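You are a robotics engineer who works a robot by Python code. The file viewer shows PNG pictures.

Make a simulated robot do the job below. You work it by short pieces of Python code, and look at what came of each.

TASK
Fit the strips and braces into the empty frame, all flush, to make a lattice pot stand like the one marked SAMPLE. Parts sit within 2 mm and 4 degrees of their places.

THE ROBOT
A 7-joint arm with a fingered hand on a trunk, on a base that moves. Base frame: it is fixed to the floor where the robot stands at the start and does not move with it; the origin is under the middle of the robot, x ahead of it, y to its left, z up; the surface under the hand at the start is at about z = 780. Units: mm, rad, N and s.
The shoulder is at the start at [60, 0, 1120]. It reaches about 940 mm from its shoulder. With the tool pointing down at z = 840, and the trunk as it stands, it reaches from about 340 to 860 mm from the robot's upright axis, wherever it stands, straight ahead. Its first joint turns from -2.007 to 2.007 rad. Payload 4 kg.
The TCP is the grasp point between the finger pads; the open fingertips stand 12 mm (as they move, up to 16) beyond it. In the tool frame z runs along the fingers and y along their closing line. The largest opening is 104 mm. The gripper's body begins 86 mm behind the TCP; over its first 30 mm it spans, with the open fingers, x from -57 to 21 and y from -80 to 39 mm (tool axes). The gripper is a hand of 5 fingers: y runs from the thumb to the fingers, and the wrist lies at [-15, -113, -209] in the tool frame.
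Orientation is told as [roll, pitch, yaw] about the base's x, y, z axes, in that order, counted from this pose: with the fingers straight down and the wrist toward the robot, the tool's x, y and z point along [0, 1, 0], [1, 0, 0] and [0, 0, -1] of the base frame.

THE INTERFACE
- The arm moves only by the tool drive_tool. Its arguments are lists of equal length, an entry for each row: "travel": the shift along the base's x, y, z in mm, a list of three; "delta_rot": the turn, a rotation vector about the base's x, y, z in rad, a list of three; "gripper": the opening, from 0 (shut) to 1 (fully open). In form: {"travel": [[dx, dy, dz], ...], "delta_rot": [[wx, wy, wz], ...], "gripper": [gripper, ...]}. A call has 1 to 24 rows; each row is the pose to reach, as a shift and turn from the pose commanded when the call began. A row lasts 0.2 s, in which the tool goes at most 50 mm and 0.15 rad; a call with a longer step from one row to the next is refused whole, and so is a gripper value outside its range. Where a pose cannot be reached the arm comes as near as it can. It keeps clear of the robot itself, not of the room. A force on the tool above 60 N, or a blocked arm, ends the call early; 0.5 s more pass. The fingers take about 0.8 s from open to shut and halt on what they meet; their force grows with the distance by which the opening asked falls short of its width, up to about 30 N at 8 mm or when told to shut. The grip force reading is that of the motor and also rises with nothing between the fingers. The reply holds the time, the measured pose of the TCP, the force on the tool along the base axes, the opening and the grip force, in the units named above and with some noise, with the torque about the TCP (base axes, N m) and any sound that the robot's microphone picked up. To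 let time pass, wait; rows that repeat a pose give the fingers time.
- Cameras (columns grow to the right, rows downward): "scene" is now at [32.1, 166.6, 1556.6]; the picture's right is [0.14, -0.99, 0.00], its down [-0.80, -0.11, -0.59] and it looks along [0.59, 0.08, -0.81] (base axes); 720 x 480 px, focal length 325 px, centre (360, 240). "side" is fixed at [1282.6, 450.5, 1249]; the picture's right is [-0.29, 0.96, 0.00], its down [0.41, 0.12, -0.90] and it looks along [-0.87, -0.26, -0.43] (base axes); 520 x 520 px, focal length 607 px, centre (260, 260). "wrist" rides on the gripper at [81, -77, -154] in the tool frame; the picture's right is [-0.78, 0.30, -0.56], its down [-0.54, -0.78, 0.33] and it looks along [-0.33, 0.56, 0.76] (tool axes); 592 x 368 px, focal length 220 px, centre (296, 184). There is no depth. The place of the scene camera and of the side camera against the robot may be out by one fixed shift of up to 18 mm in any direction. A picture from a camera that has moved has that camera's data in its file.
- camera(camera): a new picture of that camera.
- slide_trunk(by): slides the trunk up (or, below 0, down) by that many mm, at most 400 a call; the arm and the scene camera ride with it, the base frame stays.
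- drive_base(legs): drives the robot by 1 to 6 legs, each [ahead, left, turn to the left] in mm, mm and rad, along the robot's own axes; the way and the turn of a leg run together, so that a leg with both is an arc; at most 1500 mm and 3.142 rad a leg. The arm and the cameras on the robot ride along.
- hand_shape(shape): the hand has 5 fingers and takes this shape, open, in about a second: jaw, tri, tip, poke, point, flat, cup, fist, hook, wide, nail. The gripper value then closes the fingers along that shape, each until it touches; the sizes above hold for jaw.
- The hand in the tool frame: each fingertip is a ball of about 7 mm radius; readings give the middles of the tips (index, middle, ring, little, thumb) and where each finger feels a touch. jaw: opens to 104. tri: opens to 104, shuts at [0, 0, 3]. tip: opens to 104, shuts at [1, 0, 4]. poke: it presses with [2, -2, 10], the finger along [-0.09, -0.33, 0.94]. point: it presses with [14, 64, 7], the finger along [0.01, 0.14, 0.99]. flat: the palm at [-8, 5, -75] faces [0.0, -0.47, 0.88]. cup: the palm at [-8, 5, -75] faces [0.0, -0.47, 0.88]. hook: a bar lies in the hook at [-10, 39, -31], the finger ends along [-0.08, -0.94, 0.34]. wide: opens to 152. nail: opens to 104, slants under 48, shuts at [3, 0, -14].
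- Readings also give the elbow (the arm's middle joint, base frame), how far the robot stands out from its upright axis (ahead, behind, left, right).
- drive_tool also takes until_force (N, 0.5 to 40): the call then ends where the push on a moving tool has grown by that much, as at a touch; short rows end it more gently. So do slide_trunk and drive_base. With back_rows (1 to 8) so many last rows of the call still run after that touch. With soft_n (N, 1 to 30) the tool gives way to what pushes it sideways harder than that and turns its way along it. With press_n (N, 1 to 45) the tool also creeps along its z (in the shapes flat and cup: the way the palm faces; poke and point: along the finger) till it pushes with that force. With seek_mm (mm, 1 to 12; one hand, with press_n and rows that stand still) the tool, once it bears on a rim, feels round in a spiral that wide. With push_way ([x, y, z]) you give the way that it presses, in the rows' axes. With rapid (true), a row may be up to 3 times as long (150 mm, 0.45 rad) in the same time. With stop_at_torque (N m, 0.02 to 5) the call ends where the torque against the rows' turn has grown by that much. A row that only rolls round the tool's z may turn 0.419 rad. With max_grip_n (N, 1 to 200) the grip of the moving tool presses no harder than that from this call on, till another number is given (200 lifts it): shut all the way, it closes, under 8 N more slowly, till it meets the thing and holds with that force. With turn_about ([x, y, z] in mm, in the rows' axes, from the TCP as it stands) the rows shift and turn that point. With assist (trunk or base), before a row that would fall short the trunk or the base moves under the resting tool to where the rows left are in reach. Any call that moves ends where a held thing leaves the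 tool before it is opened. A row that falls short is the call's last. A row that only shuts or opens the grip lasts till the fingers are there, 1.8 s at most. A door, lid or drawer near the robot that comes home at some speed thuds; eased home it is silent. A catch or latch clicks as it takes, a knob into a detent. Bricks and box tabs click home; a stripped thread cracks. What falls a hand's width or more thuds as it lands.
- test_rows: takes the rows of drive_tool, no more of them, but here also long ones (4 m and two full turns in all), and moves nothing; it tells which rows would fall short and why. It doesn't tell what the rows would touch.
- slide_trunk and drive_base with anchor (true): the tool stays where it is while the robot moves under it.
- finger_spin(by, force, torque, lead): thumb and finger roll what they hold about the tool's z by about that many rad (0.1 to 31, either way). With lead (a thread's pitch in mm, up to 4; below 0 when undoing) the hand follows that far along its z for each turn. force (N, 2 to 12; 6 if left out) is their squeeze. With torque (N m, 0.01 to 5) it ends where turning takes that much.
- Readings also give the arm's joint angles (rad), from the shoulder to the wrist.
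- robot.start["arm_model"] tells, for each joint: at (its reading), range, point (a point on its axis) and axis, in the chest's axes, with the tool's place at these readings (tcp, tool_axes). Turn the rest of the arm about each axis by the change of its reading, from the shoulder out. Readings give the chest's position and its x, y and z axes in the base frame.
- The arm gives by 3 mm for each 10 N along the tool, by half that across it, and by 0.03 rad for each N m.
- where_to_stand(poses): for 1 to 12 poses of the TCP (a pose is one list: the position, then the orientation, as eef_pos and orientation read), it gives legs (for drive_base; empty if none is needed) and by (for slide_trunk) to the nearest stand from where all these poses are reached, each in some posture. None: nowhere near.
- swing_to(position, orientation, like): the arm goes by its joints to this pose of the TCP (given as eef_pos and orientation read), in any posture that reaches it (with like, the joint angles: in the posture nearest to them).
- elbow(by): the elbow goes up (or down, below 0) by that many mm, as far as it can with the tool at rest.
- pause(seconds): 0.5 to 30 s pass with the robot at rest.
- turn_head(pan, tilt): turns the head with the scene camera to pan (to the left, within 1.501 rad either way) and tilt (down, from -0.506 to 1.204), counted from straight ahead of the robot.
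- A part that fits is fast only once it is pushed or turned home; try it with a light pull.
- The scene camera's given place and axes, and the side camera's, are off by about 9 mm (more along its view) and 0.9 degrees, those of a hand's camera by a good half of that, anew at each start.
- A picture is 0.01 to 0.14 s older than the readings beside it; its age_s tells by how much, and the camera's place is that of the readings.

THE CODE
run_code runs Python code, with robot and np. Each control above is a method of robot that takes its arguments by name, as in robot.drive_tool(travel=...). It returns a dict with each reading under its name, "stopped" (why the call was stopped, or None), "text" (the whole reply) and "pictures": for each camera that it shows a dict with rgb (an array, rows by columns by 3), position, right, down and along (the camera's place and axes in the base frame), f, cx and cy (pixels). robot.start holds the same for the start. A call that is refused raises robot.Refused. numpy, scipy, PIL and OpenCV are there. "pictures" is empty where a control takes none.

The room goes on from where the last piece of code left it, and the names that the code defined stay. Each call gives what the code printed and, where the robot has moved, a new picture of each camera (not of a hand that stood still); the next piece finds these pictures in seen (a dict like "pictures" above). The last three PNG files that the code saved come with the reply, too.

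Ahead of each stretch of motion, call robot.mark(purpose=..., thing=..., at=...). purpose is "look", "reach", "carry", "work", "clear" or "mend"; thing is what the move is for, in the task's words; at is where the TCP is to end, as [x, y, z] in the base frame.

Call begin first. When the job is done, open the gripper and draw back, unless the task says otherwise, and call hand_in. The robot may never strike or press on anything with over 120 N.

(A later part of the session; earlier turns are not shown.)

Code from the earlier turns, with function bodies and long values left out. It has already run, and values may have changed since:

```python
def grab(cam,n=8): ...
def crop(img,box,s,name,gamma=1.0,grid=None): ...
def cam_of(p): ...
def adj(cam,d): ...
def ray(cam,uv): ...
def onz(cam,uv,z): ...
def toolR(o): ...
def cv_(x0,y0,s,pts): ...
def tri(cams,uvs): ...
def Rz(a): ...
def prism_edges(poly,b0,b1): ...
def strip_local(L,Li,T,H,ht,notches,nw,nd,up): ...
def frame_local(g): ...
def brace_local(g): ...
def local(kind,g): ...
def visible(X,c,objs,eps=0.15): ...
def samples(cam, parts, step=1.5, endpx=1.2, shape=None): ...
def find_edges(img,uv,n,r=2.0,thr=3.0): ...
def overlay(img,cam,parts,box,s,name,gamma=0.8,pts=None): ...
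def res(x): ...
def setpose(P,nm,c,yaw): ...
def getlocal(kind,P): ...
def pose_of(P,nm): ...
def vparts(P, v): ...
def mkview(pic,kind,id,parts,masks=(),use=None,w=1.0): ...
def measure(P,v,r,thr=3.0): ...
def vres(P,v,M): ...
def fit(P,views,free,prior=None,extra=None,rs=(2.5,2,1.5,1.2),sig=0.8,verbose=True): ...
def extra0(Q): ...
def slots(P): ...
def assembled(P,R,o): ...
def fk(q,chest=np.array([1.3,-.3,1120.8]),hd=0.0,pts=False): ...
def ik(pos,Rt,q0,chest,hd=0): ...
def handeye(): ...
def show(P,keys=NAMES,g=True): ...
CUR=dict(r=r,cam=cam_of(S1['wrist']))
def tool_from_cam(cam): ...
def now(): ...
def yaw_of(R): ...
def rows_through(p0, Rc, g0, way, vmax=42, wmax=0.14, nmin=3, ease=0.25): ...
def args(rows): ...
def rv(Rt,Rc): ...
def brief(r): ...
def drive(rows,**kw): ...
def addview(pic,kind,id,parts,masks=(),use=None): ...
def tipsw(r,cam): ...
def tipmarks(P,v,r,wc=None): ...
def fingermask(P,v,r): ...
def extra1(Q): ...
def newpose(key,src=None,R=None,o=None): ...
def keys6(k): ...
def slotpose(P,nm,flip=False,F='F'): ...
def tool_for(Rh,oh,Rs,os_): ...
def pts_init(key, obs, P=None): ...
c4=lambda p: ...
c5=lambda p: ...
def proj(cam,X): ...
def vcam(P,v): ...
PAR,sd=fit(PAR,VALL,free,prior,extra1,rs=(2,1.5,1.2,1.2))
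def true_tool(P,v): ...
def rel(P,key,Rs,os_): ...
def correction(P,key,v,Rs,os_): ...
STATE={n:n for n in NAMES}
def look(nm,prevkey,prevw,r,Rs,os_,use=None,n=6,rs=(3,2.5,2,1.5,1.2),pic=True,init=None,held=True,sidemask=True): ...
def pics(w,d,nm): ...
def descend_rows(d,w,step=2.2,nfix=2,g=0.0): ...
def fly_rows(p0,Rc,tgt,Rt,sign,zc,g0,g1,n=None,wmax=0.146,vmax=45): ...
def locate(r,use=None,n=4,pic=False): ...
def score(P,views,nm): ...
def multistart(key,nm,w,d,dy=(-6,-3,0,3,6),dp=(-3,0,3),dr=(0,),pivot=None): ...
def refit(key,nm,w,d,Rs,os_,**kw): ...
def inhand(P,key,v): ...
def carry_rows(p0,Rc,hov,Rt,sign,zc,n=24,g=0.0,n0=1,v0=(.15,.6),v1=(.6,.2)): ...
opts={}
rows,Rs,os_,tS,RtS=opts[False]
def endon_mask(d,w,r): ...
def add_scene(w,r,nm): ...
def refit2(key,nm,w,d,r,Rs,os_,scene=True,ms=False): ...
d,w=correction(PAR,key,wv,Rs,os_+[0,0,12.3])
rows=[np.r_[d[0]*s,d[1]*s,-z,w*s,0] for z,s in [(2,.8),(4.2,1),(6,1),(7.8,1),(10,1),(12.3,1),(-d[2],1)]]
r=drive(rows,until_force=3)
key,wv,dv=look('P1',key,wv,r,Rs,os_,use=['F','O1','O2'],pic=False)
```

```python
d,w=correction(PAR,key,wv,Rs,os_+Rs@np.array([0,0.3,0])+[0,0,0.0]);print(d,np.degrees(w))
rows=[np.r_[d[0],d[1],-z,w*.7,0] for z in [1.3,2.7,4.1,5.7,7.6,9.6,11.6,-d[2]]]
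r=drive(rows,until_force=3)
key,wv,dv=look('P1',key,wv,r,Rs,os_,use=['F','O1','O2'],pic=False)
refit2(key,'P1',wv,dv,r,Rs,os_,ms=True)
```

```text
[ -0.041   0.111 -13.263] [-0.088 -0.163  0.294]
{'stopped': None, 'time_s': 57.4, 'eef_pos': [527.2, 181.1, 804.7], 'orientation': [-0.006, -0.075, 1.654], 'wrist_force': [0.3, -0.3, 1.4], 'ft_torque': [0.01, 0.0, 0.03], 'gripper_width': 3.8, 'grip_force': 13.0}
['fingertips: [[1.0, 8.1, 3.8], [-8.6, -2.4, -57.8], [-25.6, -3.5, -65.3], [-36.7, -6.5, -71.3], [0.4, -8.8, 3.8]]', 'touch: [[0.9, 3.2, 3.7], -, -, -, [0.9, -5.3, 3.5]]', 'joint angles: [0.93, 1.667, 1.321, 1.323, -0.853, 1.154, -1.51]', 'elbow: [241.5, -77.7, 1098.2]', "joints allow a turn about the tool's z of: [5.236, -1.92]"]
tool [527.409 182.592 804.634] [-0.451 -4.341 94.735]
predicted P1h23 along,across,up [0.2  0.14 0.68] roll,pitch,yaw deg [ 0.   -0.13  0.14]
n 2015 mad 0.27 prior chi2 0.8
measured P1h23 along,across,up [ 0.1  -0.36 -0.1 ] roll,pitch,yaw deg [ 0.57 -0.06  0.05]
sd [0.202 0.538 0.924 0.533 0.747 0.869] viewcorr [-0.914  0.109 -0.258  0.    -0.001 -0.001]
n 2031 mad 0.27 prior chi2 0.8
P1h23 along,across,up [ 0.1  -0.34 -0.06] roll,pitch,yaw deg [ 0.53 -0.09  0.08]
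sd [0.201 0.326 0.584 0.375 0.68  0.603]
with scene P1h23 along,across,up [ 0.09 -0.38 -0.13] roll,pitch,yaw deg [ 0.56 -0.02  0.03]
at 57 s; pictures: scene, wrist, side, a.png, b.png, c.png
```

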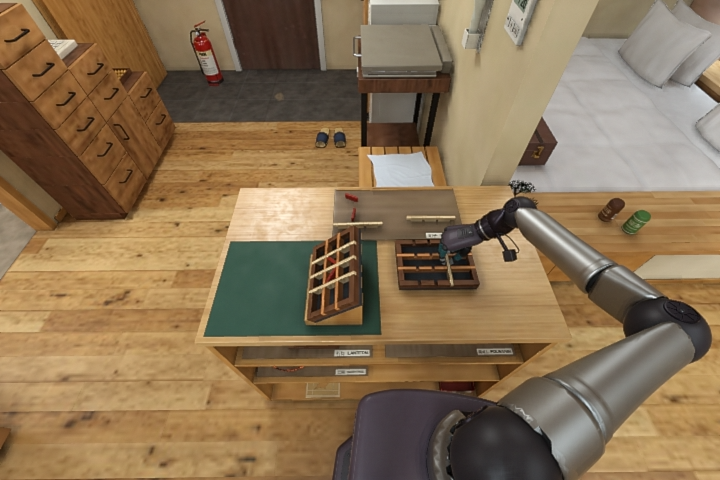

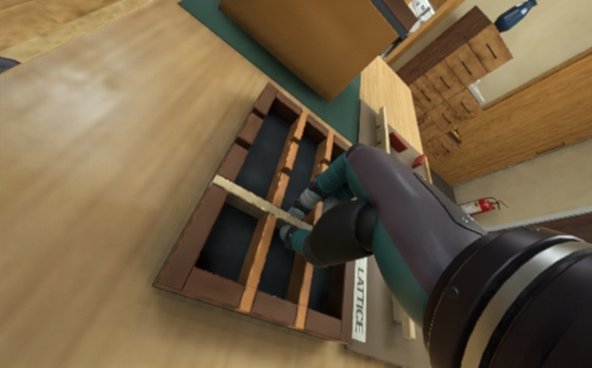

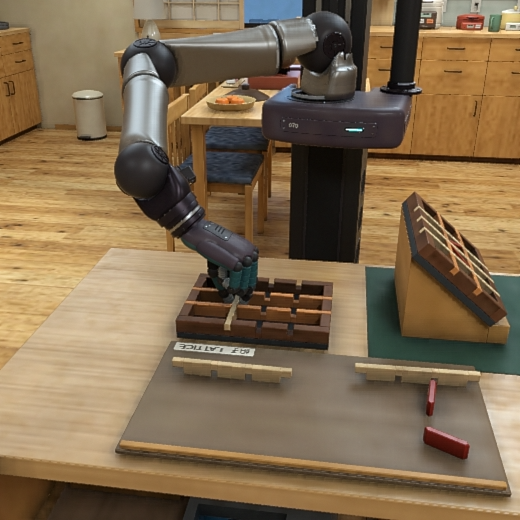

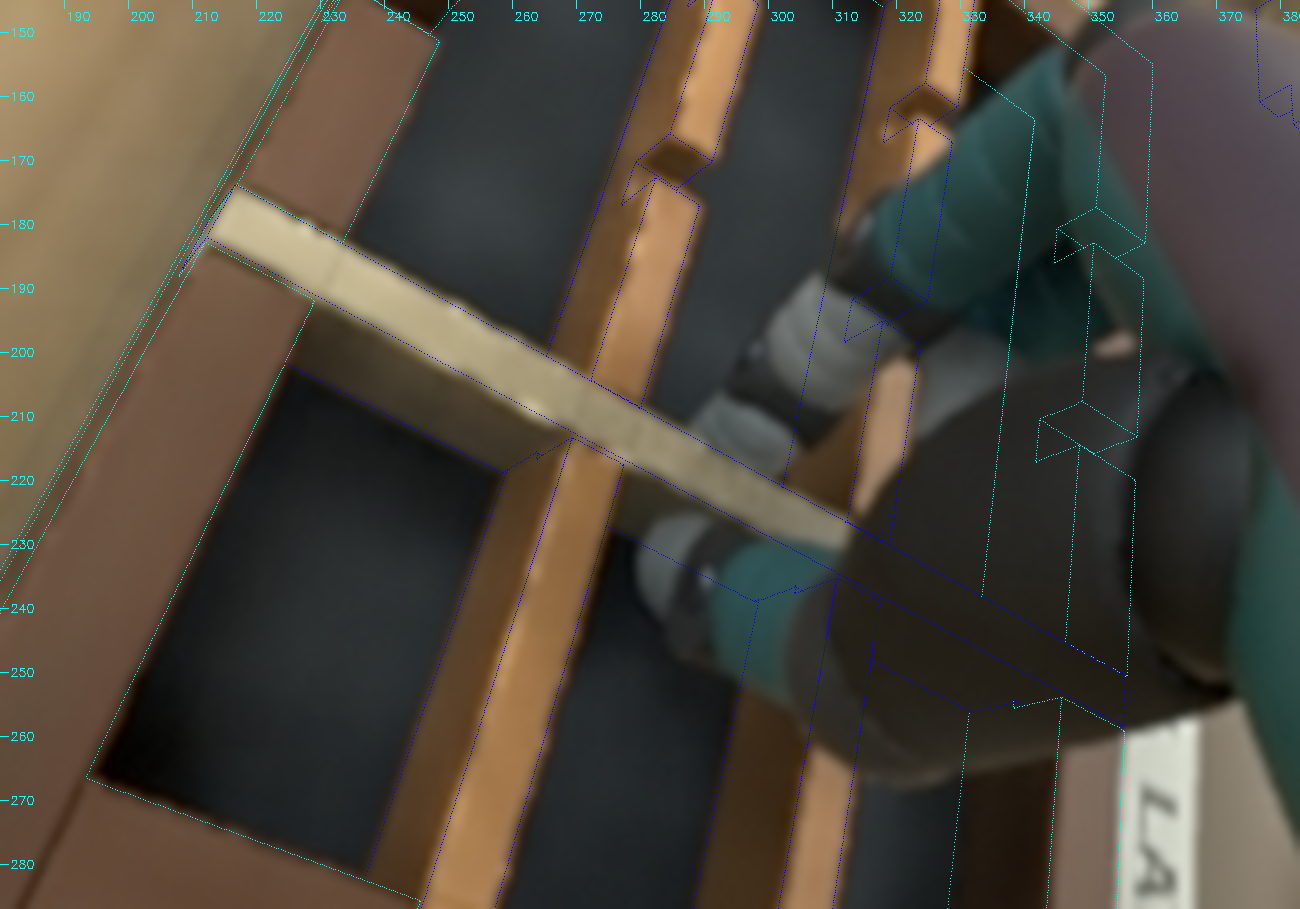

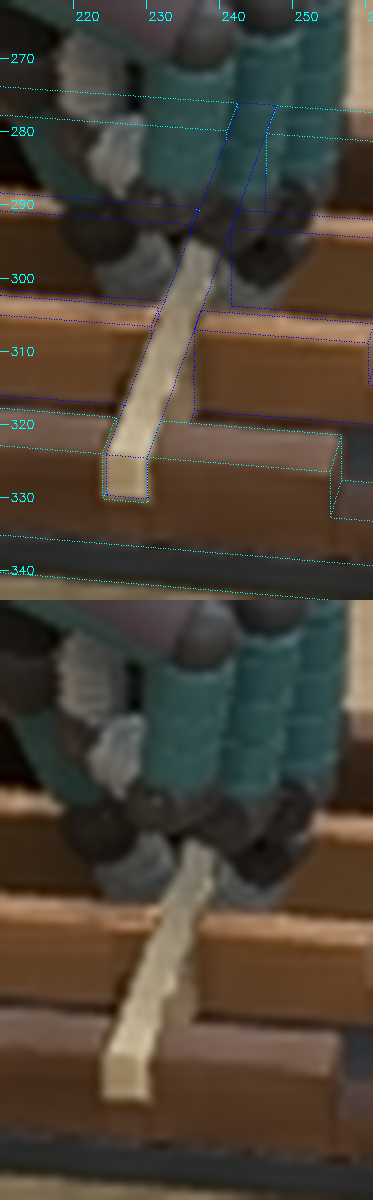

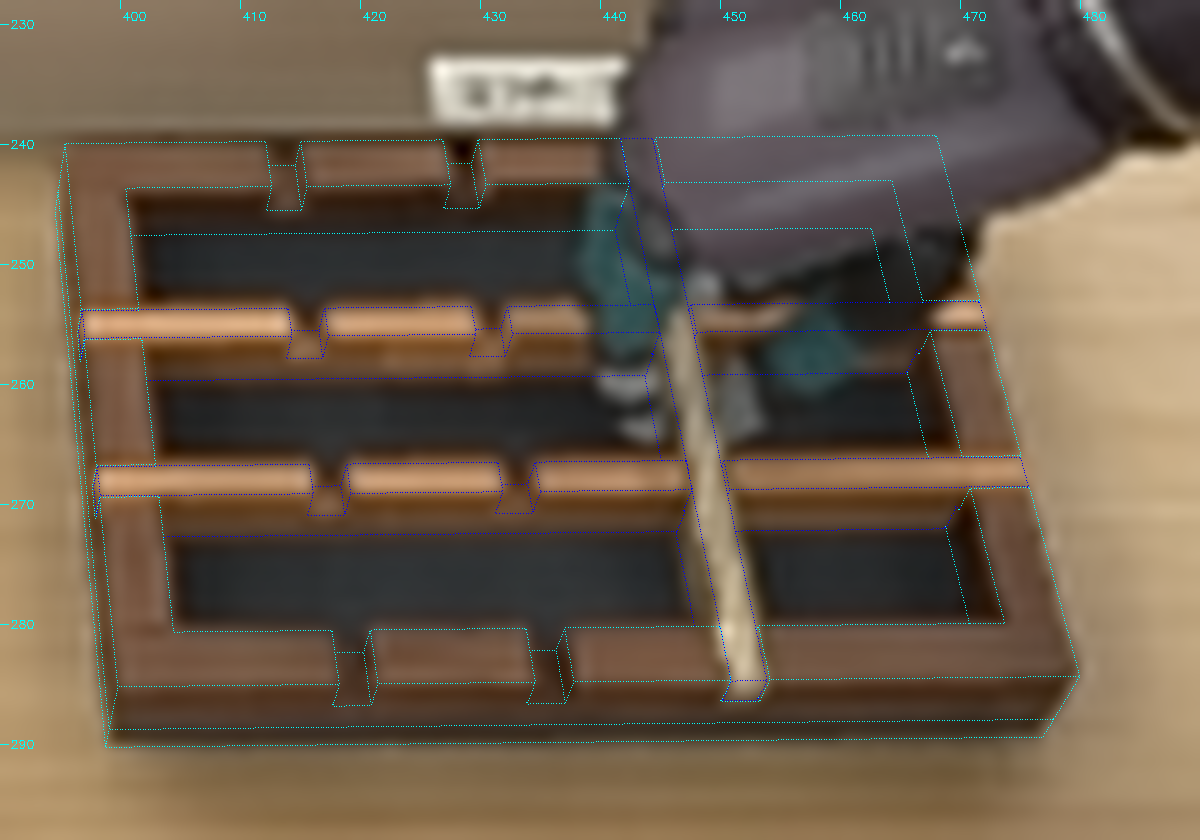

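```python
def release(nm,thing,wv,Rs,os_,gopen=.16,turn=-0.06):
    newpose(nm+'s',R=Rs,o=os_);STATE[nm]=nm+'s'
    t,Rc=true_tool(PAR,wv)
    robot.mark(purpose="clear",thing=thing,at=(t+[3,1,32]).round(1).tolist())
    rows=[np.r_[0,0,0,0,0,0,gopen-.01],np.r_[0,0,1,0,0,0,gopen],np.r_[0,0,14,0,0,0,gopen],np.r_[3,1,32,0,0,turn,gopen]]
    return drive(rows)
def goto_pick(nm,thing,yaw,sign=0,dz=-2.3,g=.16,zc=850):
    Rp,op=pose_of(PAR,nm);Rt=toolR([0,np.radians(-4.5),yaw])
    gP=op+Rt@np.array([0,0.3,0])+[0,0,dz];hov=gP+[0,0,20]
    p0,Rc=now()
    rows=fly_rows(p0,Rc,hov,Rt,sign,zc,CUR['g'],g)
    tr=robot.test_rows(**args(rows));print(tr['text'])
    assert 'every row is in reach' in tr['text']
    robot.mark(purpose="reach",thing=thing,at=gP.round(1).tolist())
    r=drive(rows);print('wanted',hov)
    return r,gP,Rt
def pinch(gP,Rt,t,Rc,g=.16,n=13):
    d=gP-t;w=rv(Rt,Rc);print(d,np.degrees(w));assert np.linalg.norm(d[:2])<5
    rows=[np.r_[d*[1,1,.35],w,g],np.r_[d*[1,1,.75],w,g],np.r_[d,w,g],np.r_[d,w,g],np.r_[d,w,0]]
    return drive(rows,max_grip_n=n)
r=release('P1',"first pale strip",wv,Rs,os_)
r,gP,Rt=goto_pick('P2',"second pale strip",PAR['P2.yaw']-np.pi/2)
wv,t,Rc=locate(r,pic=True)
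```

```text
{'stopped': None, 'time_s': 59.6, 'eef_pos': [530.8, 182.2, 835.2], 'orientation': [-0.009, -0.074, 1.593], 'wrist_force': [-0.1, -0.2, 0.4], 'ft_torque': [-0.01, 0.02, -0.02], 'gripper_width': 16.8, 'grip_force': 0.1}
['fingertips: [[1.6, 15.4, 3.8], [-8.8, -3.6, -47.8], [-24.8, -8.2, -56.2], [-36.1, -7.4, -62.4], [1.0, -15.1, 2.8]]', 'joint angles: [0.956, 1.627, 1.354, 1.374, -0.853, 1.131, -1.422]', 'elbow: [236.8, -88.2, 1111.8]', "joints allow a turn about the tool's z of: [5.236, -1.92]"]
tool [529.748 183.68  834.163] [-0.695 -4.327 91.354]
12 rows; max turn 0.139 max step 21.6
every row is in reach
fingertips at the last pose, as now bent (base frame): [[703.0, 230.0, 824.0], [682.0, 218.0, 874.0], [678.0, 201.0, 882.0], [679.0, 190.0, 888.0], [672.0, 225.0, 822.0]]
{'stopped': None, 'time_s': 63.3, 'eef_pos': [687.9, 226.6, 825.9], 'orientation': [-0.001, -0.075, 0.125], 'wrist_force': [0.8, 0.6, 0.2], 'ft_torque': [-0.03, -0.01, 0.01], 'gripper_width': 16.8, 'grip_force': 0.0}
['fingertips: [[1.6, 15.4, 3.8], [-8.7, -4.1, -47.1], [-25.2, -6.8, -55.7], [-36.1, -7.4, -62.4], [1.0, -15.1, 2.8]]', 'joint angles: [0.077, 1.073, 0.105, 1.395, -0.724, -0.049, 0.548]', 'elbow: [339.8, 176.1, 1299.3]', "joints allow a turn about the tool's z of: [2.094, -1.745]"]
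tool [687.197 228.501 826.542] [-0.043 -4.333  7.117]
wanted [686.754 228.498 825.153]
n 1185 mad 0.233 prior chi2 4.5
viewcorr [-0.457  0.432  0.837 -0.002 -0.002 -0.005] true tool [686.863 228.264 825.272] [-0.152 -4.079  7.28 ]
at 63 s; pictures: scene, wrist, side, a.png
```

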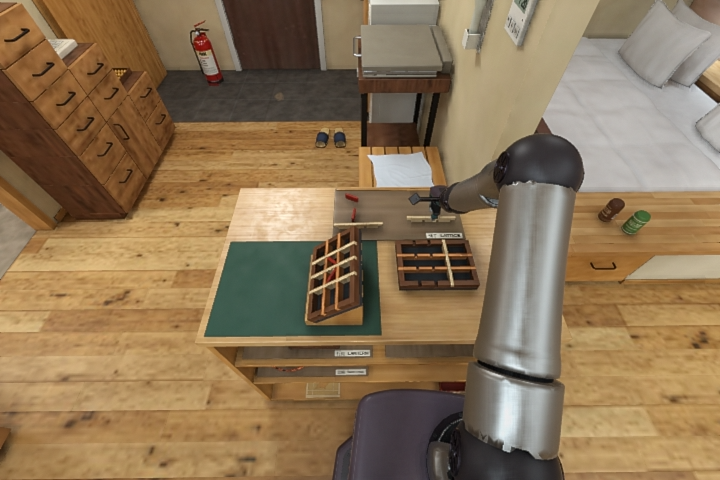

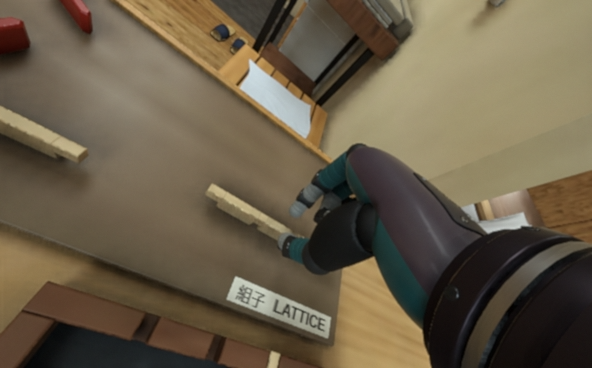

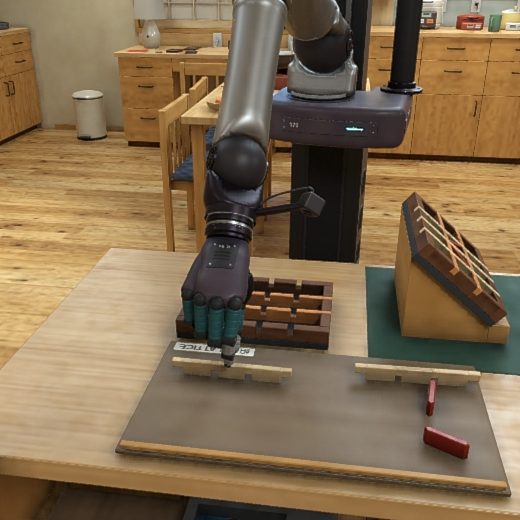

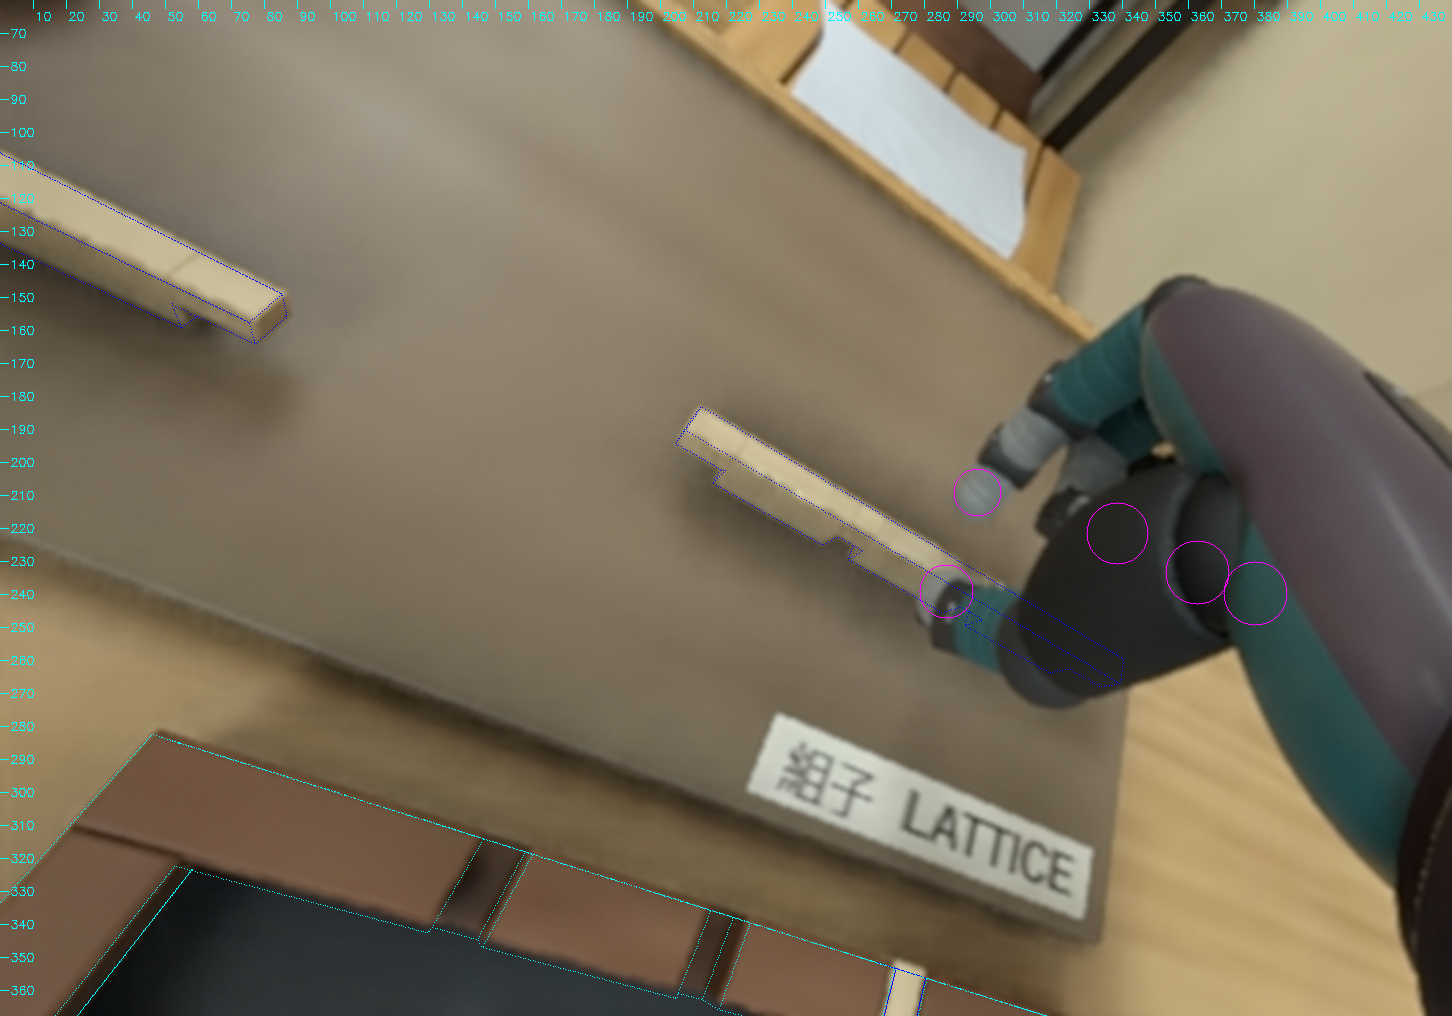

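```python
r=pinch(gP,Rt,t,Rc)
Rp,op=pose_of(PAR,'P2')
key,wv,dv=look('P2','P2',wv,r,Rp,op,use=['F','P3'],held=False,pic=False)
refit(key,'P2',wv,dv,Rp,op,dy=(-3,0,3,6),dp=(-2,0,2))
Rh,oh=inhand(PAR,key,wv);print(Rh,oh)
p0,Rc=true_tool(PAR,wv)
Rs,os_=slotpose(PAR,'P2');tS,RtS=tool_for(Rh,oh,Rs,os_);print(tS,np.degrees(yaw_of(RtS)))
rows=carry_rows(p0,Rc,tS+[0,0,26],RtS,0,850,n=14,v0=(.15,.7),v1=(.7,.25))
print(robot.test_rows(**args(rows))['text'])
```

```text
[ -0.108   0.233 -20.118] [ 0.202 -0.398 -0.29 ]
{'stopped': None, 'time_s': 65.8, 'eef_pos': [687.0, 226.3, 806.6], 'orientation': [-0.001, -0.082, 0.117], 'wrist_force': [-0.1, 0.0, -0.1], 'ft_torque': [-0.01, -0.02, 0.0], 'gripper_width': 2.6, 'grip_force': 12.9}
['mean force: [0.0, -0.22, 0.03]', 'fingertips: [[6.4, 0.5, 2.3], [-8.8, -3.8, -53.6], [-24.4, -8.3, -62.9], [-36.8, -7.8, -67.2], [-6.0, -3.3, 0.0]]', 'touch: [[4.4, 0.8, 4.3], -, -, -, [-2.9, -4.2, 2.0]]', 'joint angles: [0.031, 1.115, 0.037, 1.381, -0.682, -0.101, 0.56]', 'elbow: [343.3, 188.3, 1284.4]', "joints allow a turn about the tool's z of: [2.094, -0.175]"]
tool [686.978 227.479 806.571] [-0.102 -4.748  6.713]
predicted P2h25 along,across,up [0. 0. 0.] roll,pitch,yaw deg [0. 0. 0.]
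n 1227 mad 0.16 prior chi2 7.2
measured P2h25 along,across,up [-3.23  0.38  0.44] roll,pitch,yaw deg [  2.22  -7.88 -13.41]
sd [1.028 1.125 0.536 2.841 4.398 2.059] viewcorr [ 0.654 -0.292  0.394 -0.01  -0.007 -0.003]
n 1243 mad 0.159 prior chi2 7.2
score 22 P2h25 along,across,up [-3.86  2.7   0.38] roll,pitch,yaw deg [ -5.09  -9.03 -12.3 ]
[[ 0.966  0.213 -0.147]
 [ 0.21  -0.977 -0.035]
 [-0.151  0.002 -0.989]] [-2.413 -1.529 -2.389]
[515.79  225.719 806.772] [ -8.471   1.978 110.256]
max turn 0.1681 max step 23.1
every row is in reach
fingertips at the last pose, as now bent (base frame): [[512.0, 225.0, 831.0], [520.0, 224.0, 888.0], [534.0, 225.0, 898.0], [544.0, 229.0, 905.0], [524.0, 224.0, 834.0]]
at 66 s; pictures: scene, wrist, side, a.png, c.png, b.png
```

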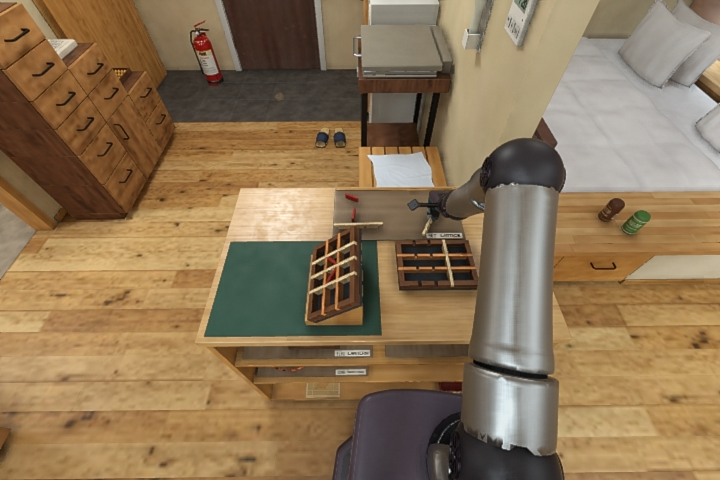

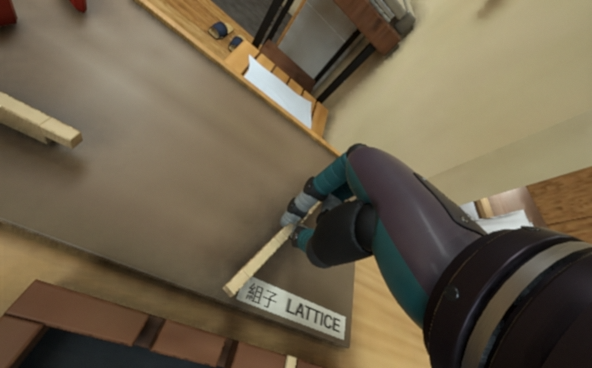

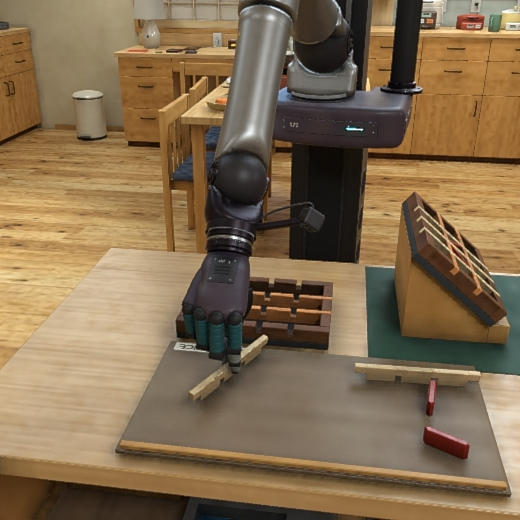

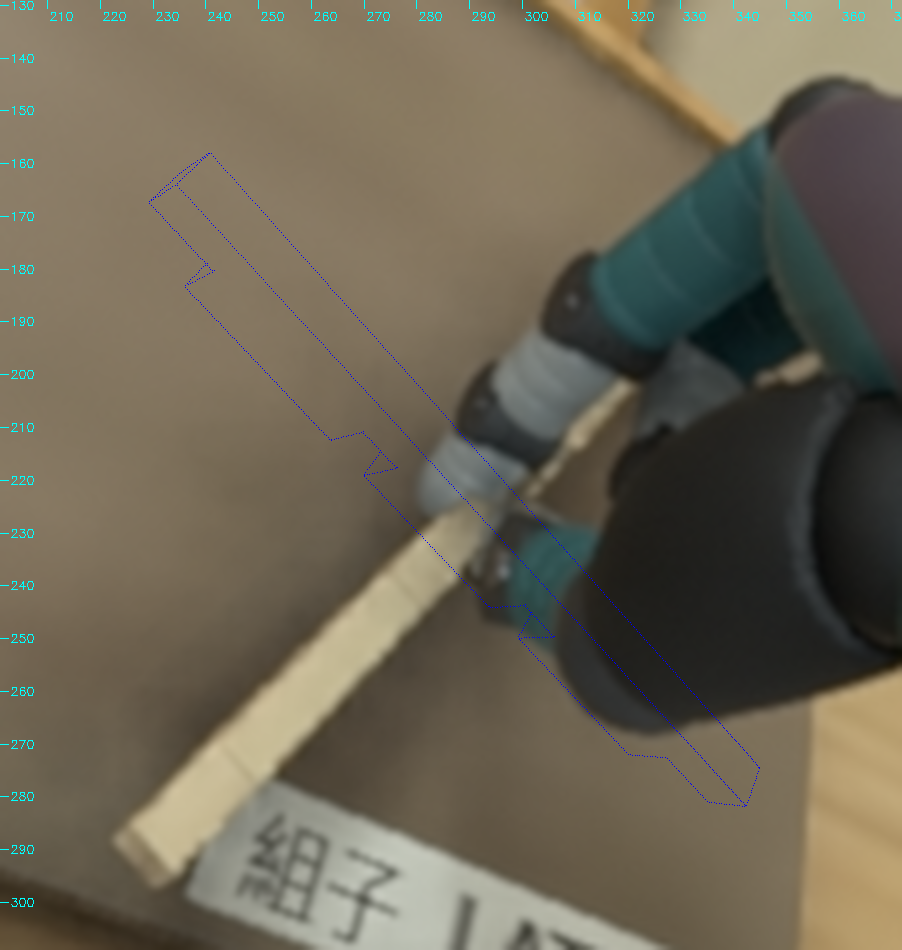

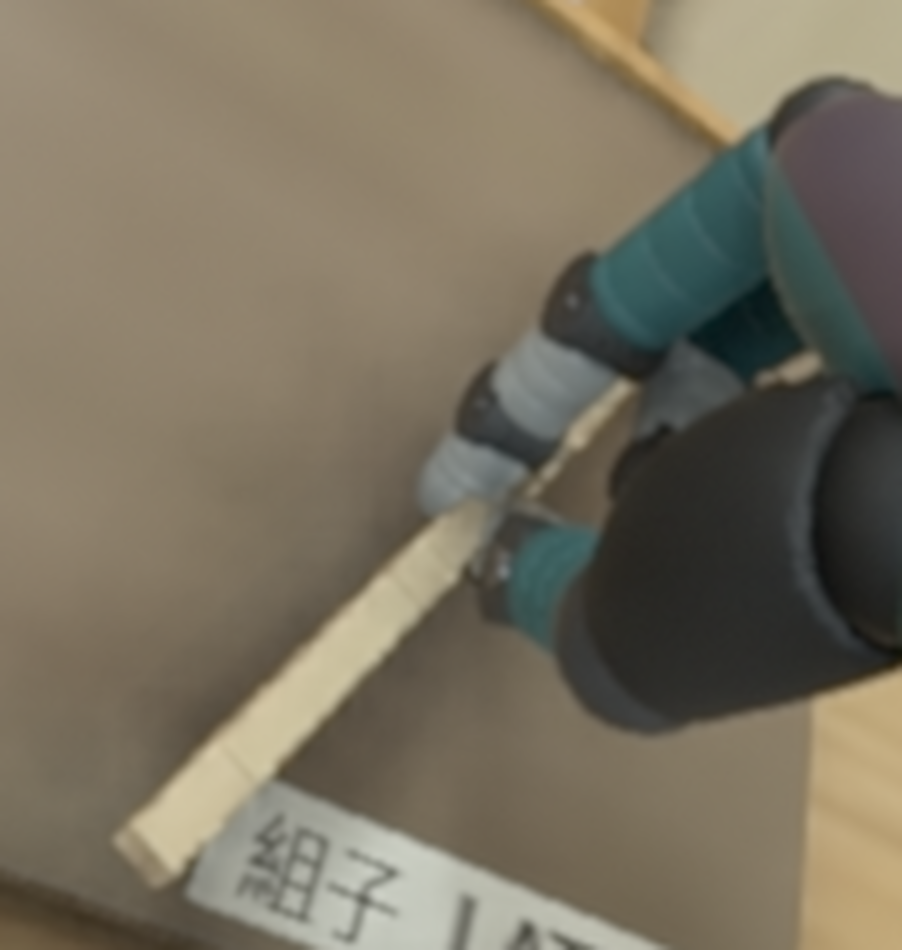

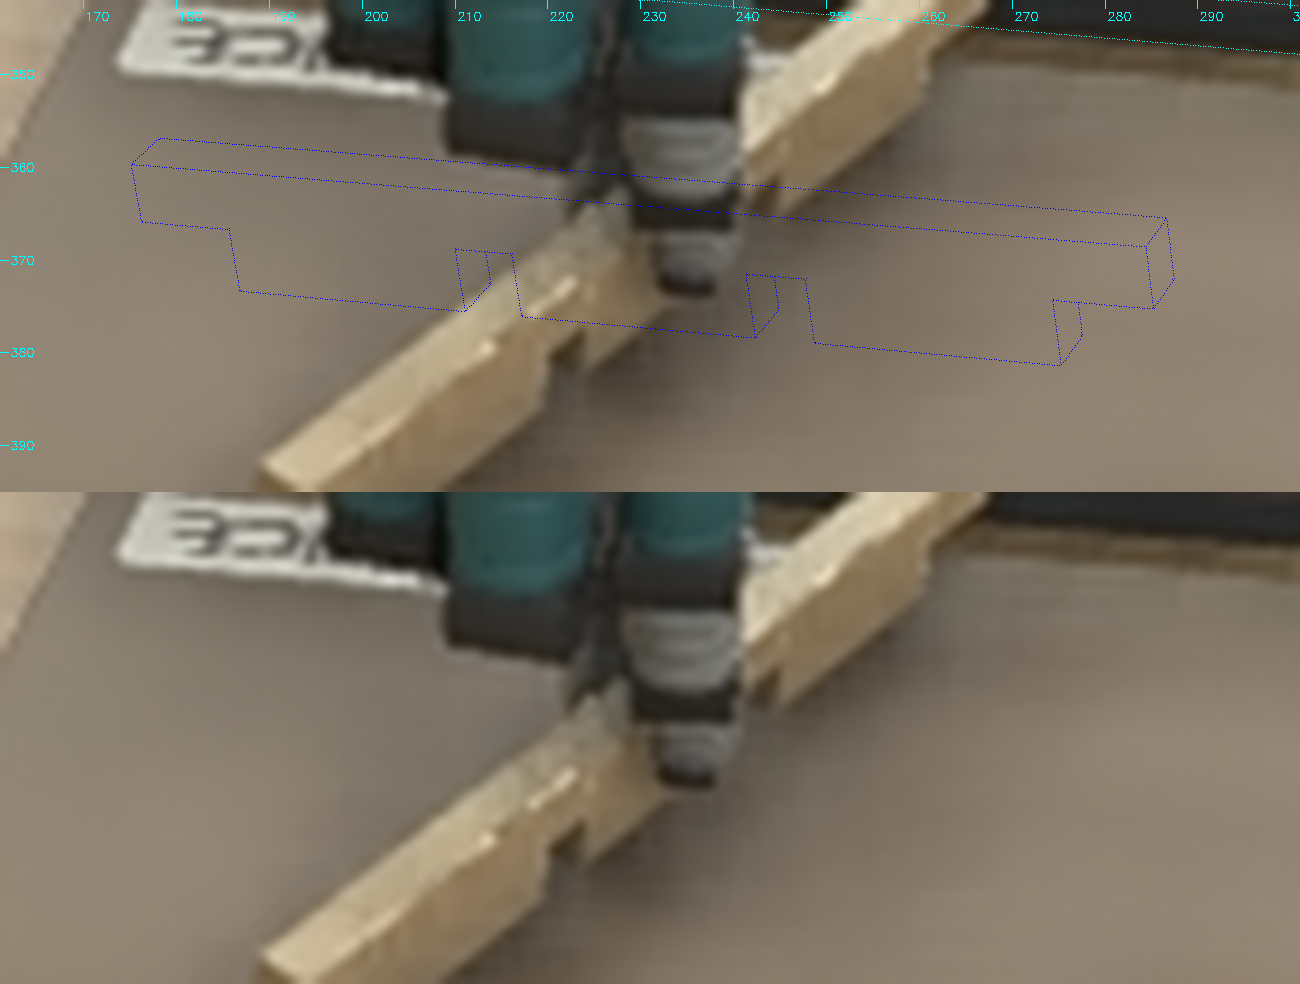

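```python
pr={f"{wv['id']}.{j}":(0,1.0 if j<3 else .003) for j in range(6)}
for k in pr: PAR[k]=0.0
wv['use']=['F','P3','B1','B2'];P,_=fit(PAR,[wv],list(pr),pr,rs=(3,2,1.5));PAR.update(P)
newpose(key,R=Rz(np.radians(60))@Rp,o=op);hP=76
c_=lambda p:(201+p[0]/5.27,129+p[1]/5.27)
pts_init(key,[(wv,(hP,4,0),(232.5,295.5)),(wv,(hP,-4,0),(225,286.5)),(dv,(hP,-4,0),(267.5,338)),(dv,(-hP,4,0),(189,392)),(dv,(-hP,-4,0),(194.5,394.5))])
wv['use']=['F','P3','P2'];s=multistart(key,'P2',wv,dv,dy=(-2,0,2),dp=(-2,0,2),dr=(-10,0,10));print(s)
show(PAR,[key],False);print(inhand(PAR,key,wv));pics(wv,dv,'P2')
```

```text
n 984 mad 0.24 prior chi2 15.3
init res [ 0.2  0.4  0.1 -0.3  0.5  0.3  0.1  0.1 -0.1 -0.1 -0.1  0. ]
263.7081644077931
P2h25 [687.42, 228.83, 810.48] 161.44 [10.97, -0.43]
(array([[ 0.429, -0.889,  0.159],
       [-0.9  , -0.405,  0.163],
       [-0.081, -0.213, -0.974]]), array([ 1.086,  1.127, -4.336]))
at 66 s; pictures: a.png, c.png, b.png
```

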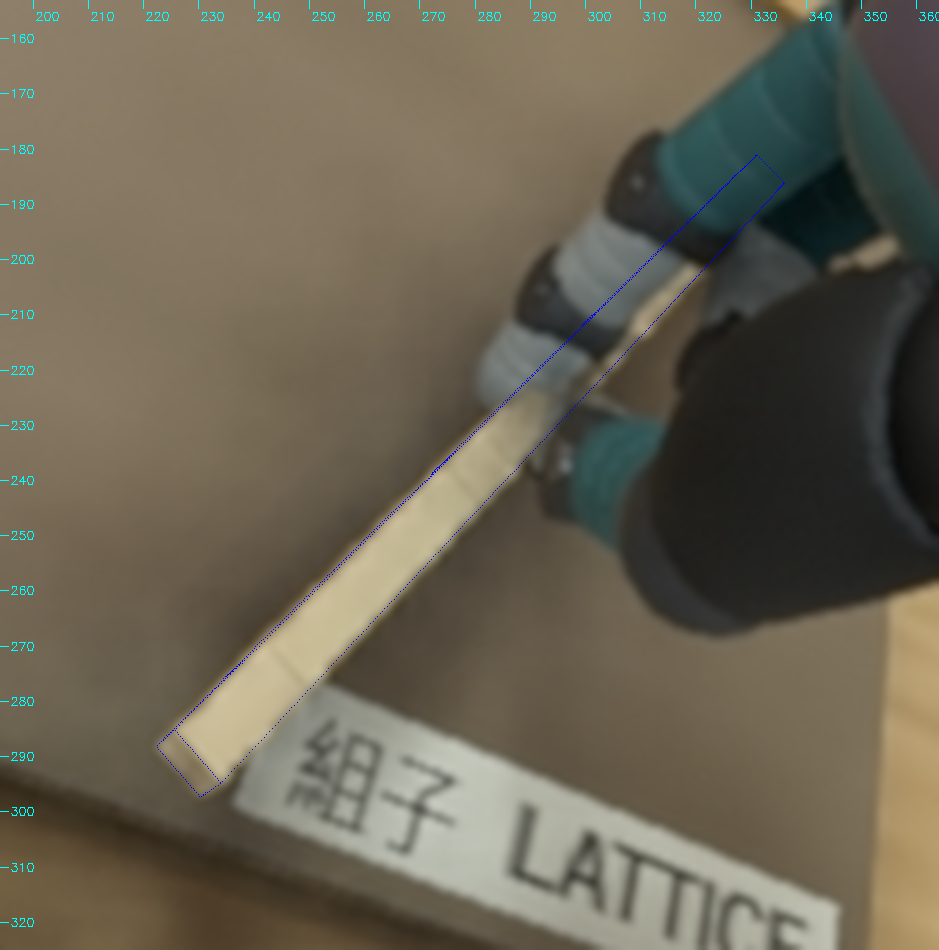

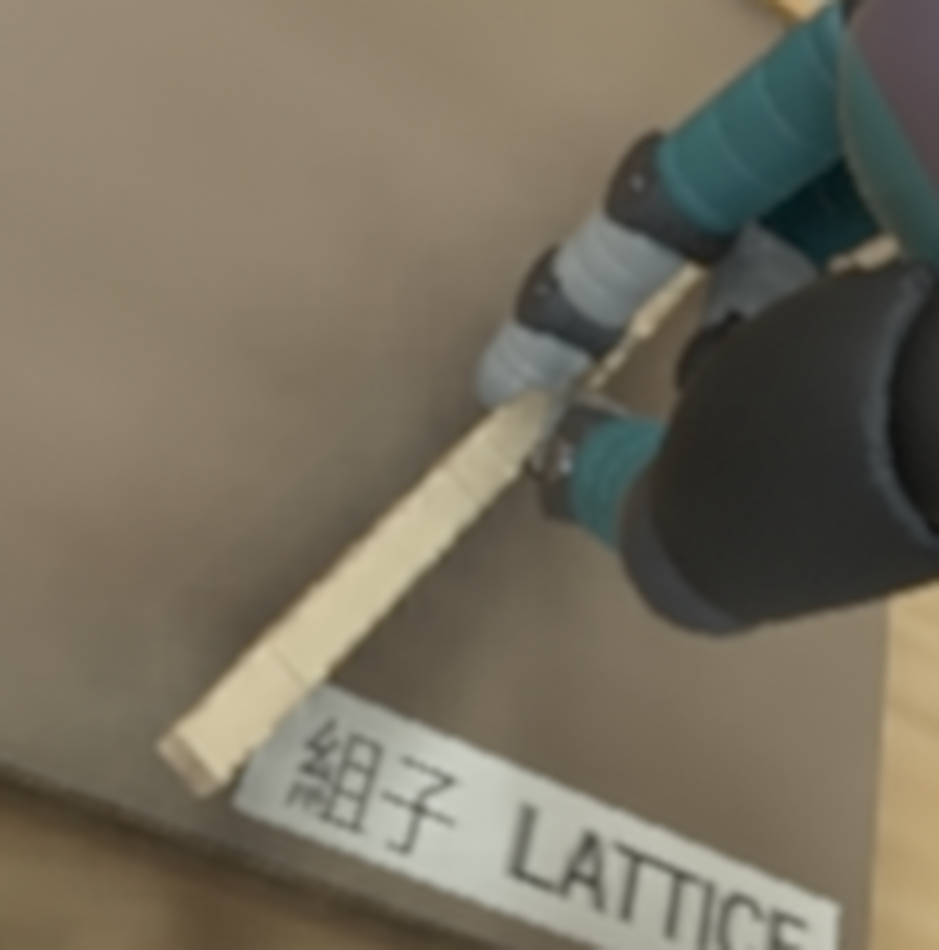

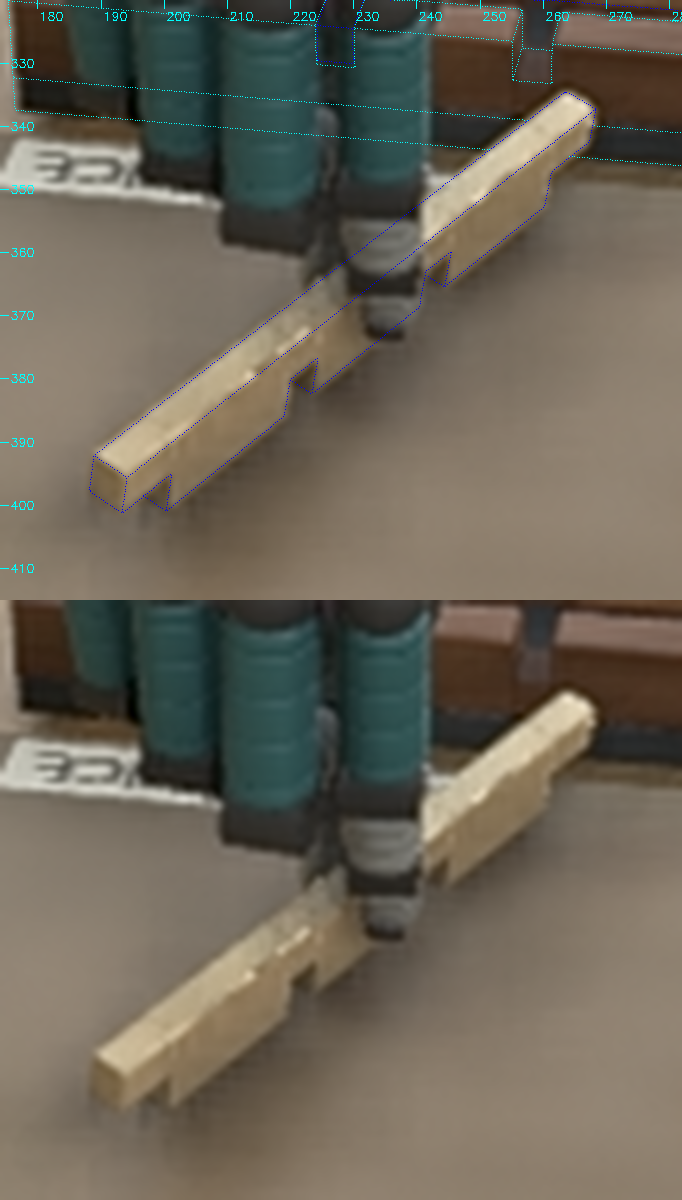

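```python
robot.mark(purpose="mend",thing="second pale strip",at=(p0+[0,0,-2]).round(1).tolist())
rows=[np.r_[0,0,-1.5,0,0,0,0],np.r_[0,0,-2,0,0,0,0],np.r_[0,0,-2,0,0,0,0],np.r_[0,0,-2,0,0,0,0]]
r=drive(rows,max_grip_n=5)
S={c:grab(c,2) for c in['wrist','side']}
crop(S['wrist']['rgb'],(180,140,380,310),5,'a.png',0.8);crop(S['side']['rgb'],(165,320,305,410),6,'b.png',0.8)
```

```text
{'stopped': None, 'time_s': 67.2, 'eef_pos': [687.9, 226.3, 804.3], 'orientation': [-0.001, -0.082, 0.117], 'wrist_force': [-0.2, -1.2, 1.1], 'ft_torque': [0.0, 0.01, -0.01], 'gripper_width': 0.2, 'grip_force': 5.0}
['mean force: [-0.18, -0.57, 0.87]', 'fingertips: [[1.7, 1.9, 2.1], [-8.8, -2.6, -58.1], [-24.9, -5.6, -64.3], [-37.0, -5.6, -69.7], [-5.9, -7.4, 1.9]]', 'touch: [[-0.1, 0.9, 4.4], -, -, -, [-3.7, -6.2, 1.9]]', 'joint angles: [0.03, 1.119, 0.035, 1.379, -0.682, -0.103, 0.56]', 'elbow: [345.4, 191.3, 1283.2]', "joints allow a turn about the tool's z of: [2.094, -0.175]"]
tool [687.398 228.426 805.364] [-0.086 -4.884  6.692]
at 67 s; pictures: scene, wrist, side, a.png, b.png
```

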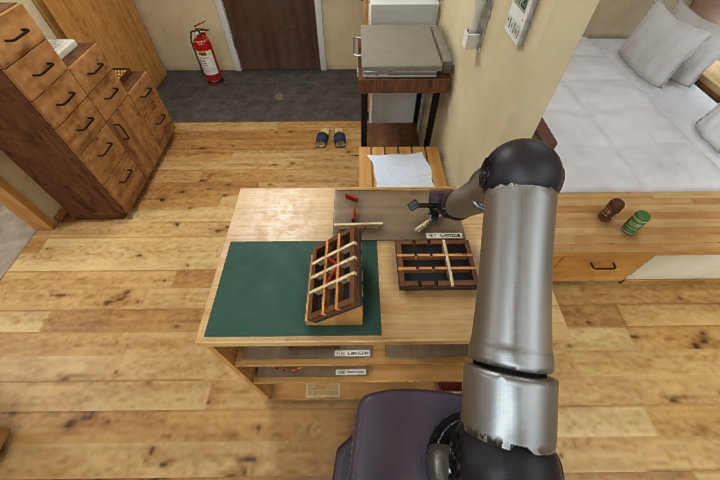

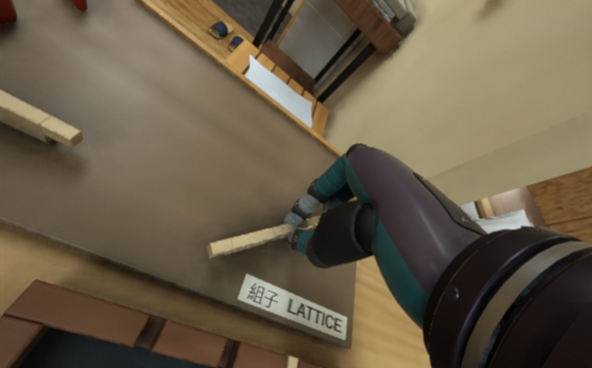

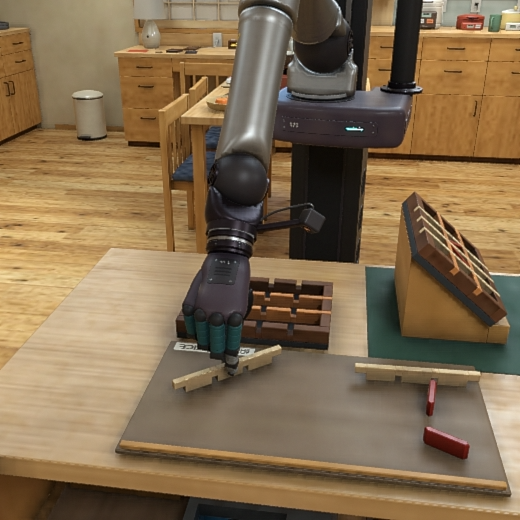

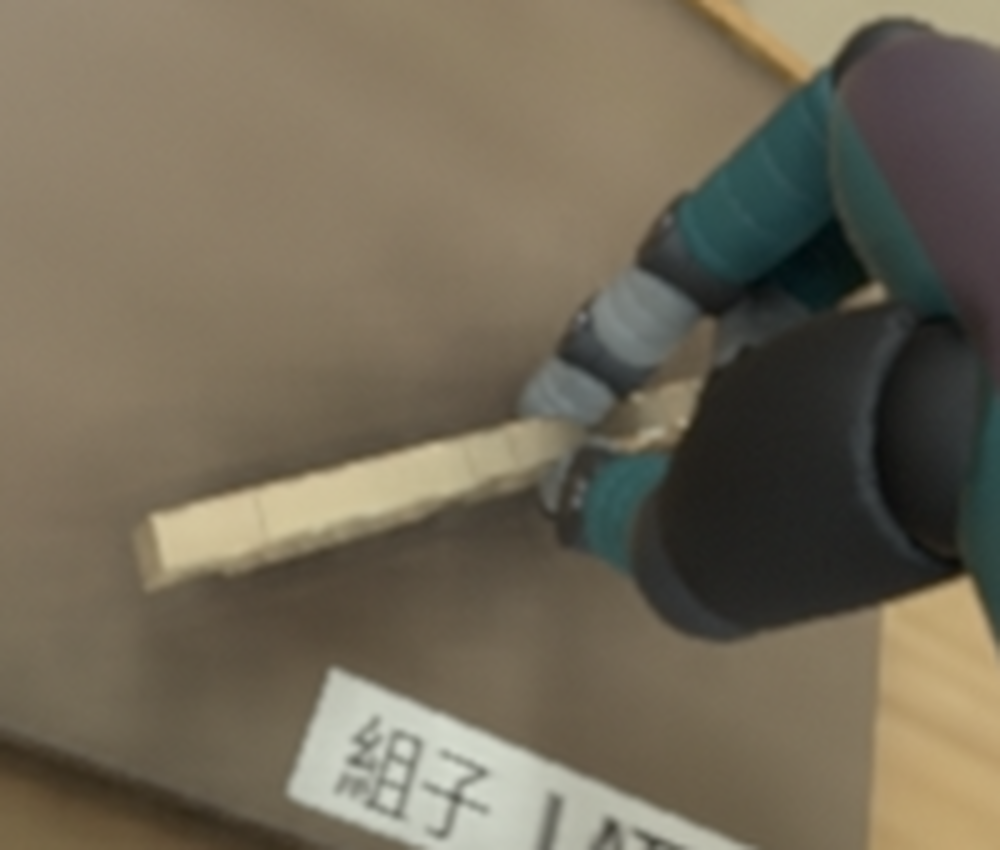

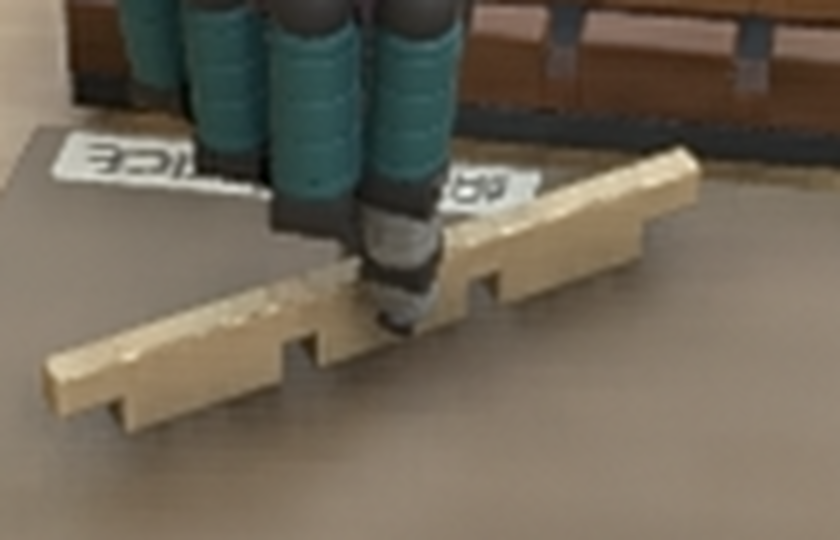

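```python
rows=[np.r_[0,0,0,0,0,0,.06],np.r_[0,0,0,0,0,0,.11],np.r_[0,0,0,0,0,.04,.16],np.r_[0,0,0,0,0,.14,.2],np.r_[0,0,0,0,0,.26,.21]]
r=drive(rows)
init=(Rz(np.radians(40))@Rp,op+[1,-1,0])
key,wv,dv=look('P2',key,wv,r,Rp,op,use=['F','P3'],init=init,pic=False)
refit(key,'P2',wv,dv,Rp,op,dy=(-12,-8,-4,0,4,8),dp=(0,))
show(PAR,[key],False)
```

```text
{'stopped': None, 'time_s': 70.5, 'eef_pos': [687.7, 226.4, 804.0], 'orientation': [0.002, -0.084, 0.376], 'wrist_force': [0.7, -0.1, 0.5], 'ft_torque': [0.01, 0.0, 0.04], 'gripper_width': 20.6, 'grip_force': 0.1}
['fingertips: [[0.1, 17.5, 4.7], [-7.8, -2.7, -46.9], [-24.9, -6.9, -53.9], [-35.6, -7.9, -61.8], [0.2, -19.2, 3.3]]', 'joint angles: [0.436, 1.25, 0.613, 1.323, -1.11, 0.101, 0.312]', 'elbow: [334.9, 61.3, 1242.6]', "joints allow a turn about the tool's z of: [0.0, -1.396]"]
tool [686.496 228.406 804.28 ] [ 0.059 -4.835 21.36 ]
predicted P2h26 along,across,up [-1.11 -0.87  0.  ] roll,pitch,yaw deg [ 0.  0. 40.]
n 1294 mad 0.231 prior chi2 3.7
measured P2h26 along,across,up [-2.14 -0.75 -1.4 ] roll,pitch,yaw deg [-6.74 -1.27 39.8 ]
sd [0.29  0.248 0.214 0.255 0.927 0.272] viewcorr [ 1.353  0.646 -0.37  -0.004 -0.006 -0.002]
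n 1377 mad 0.192 prior chi2 3.9
score 230 P2h26 along,across,up [-2.73  0.59 -1.81] roll,pitch,yaw deg [ 1.67 -1.51 33.42]
P2h26 [686.2, 225.67, 805.62] 130.41 [1.14, -1.9]
at 71 s; pictures: scene, wrist, side, a.png, c.png, b.png
```

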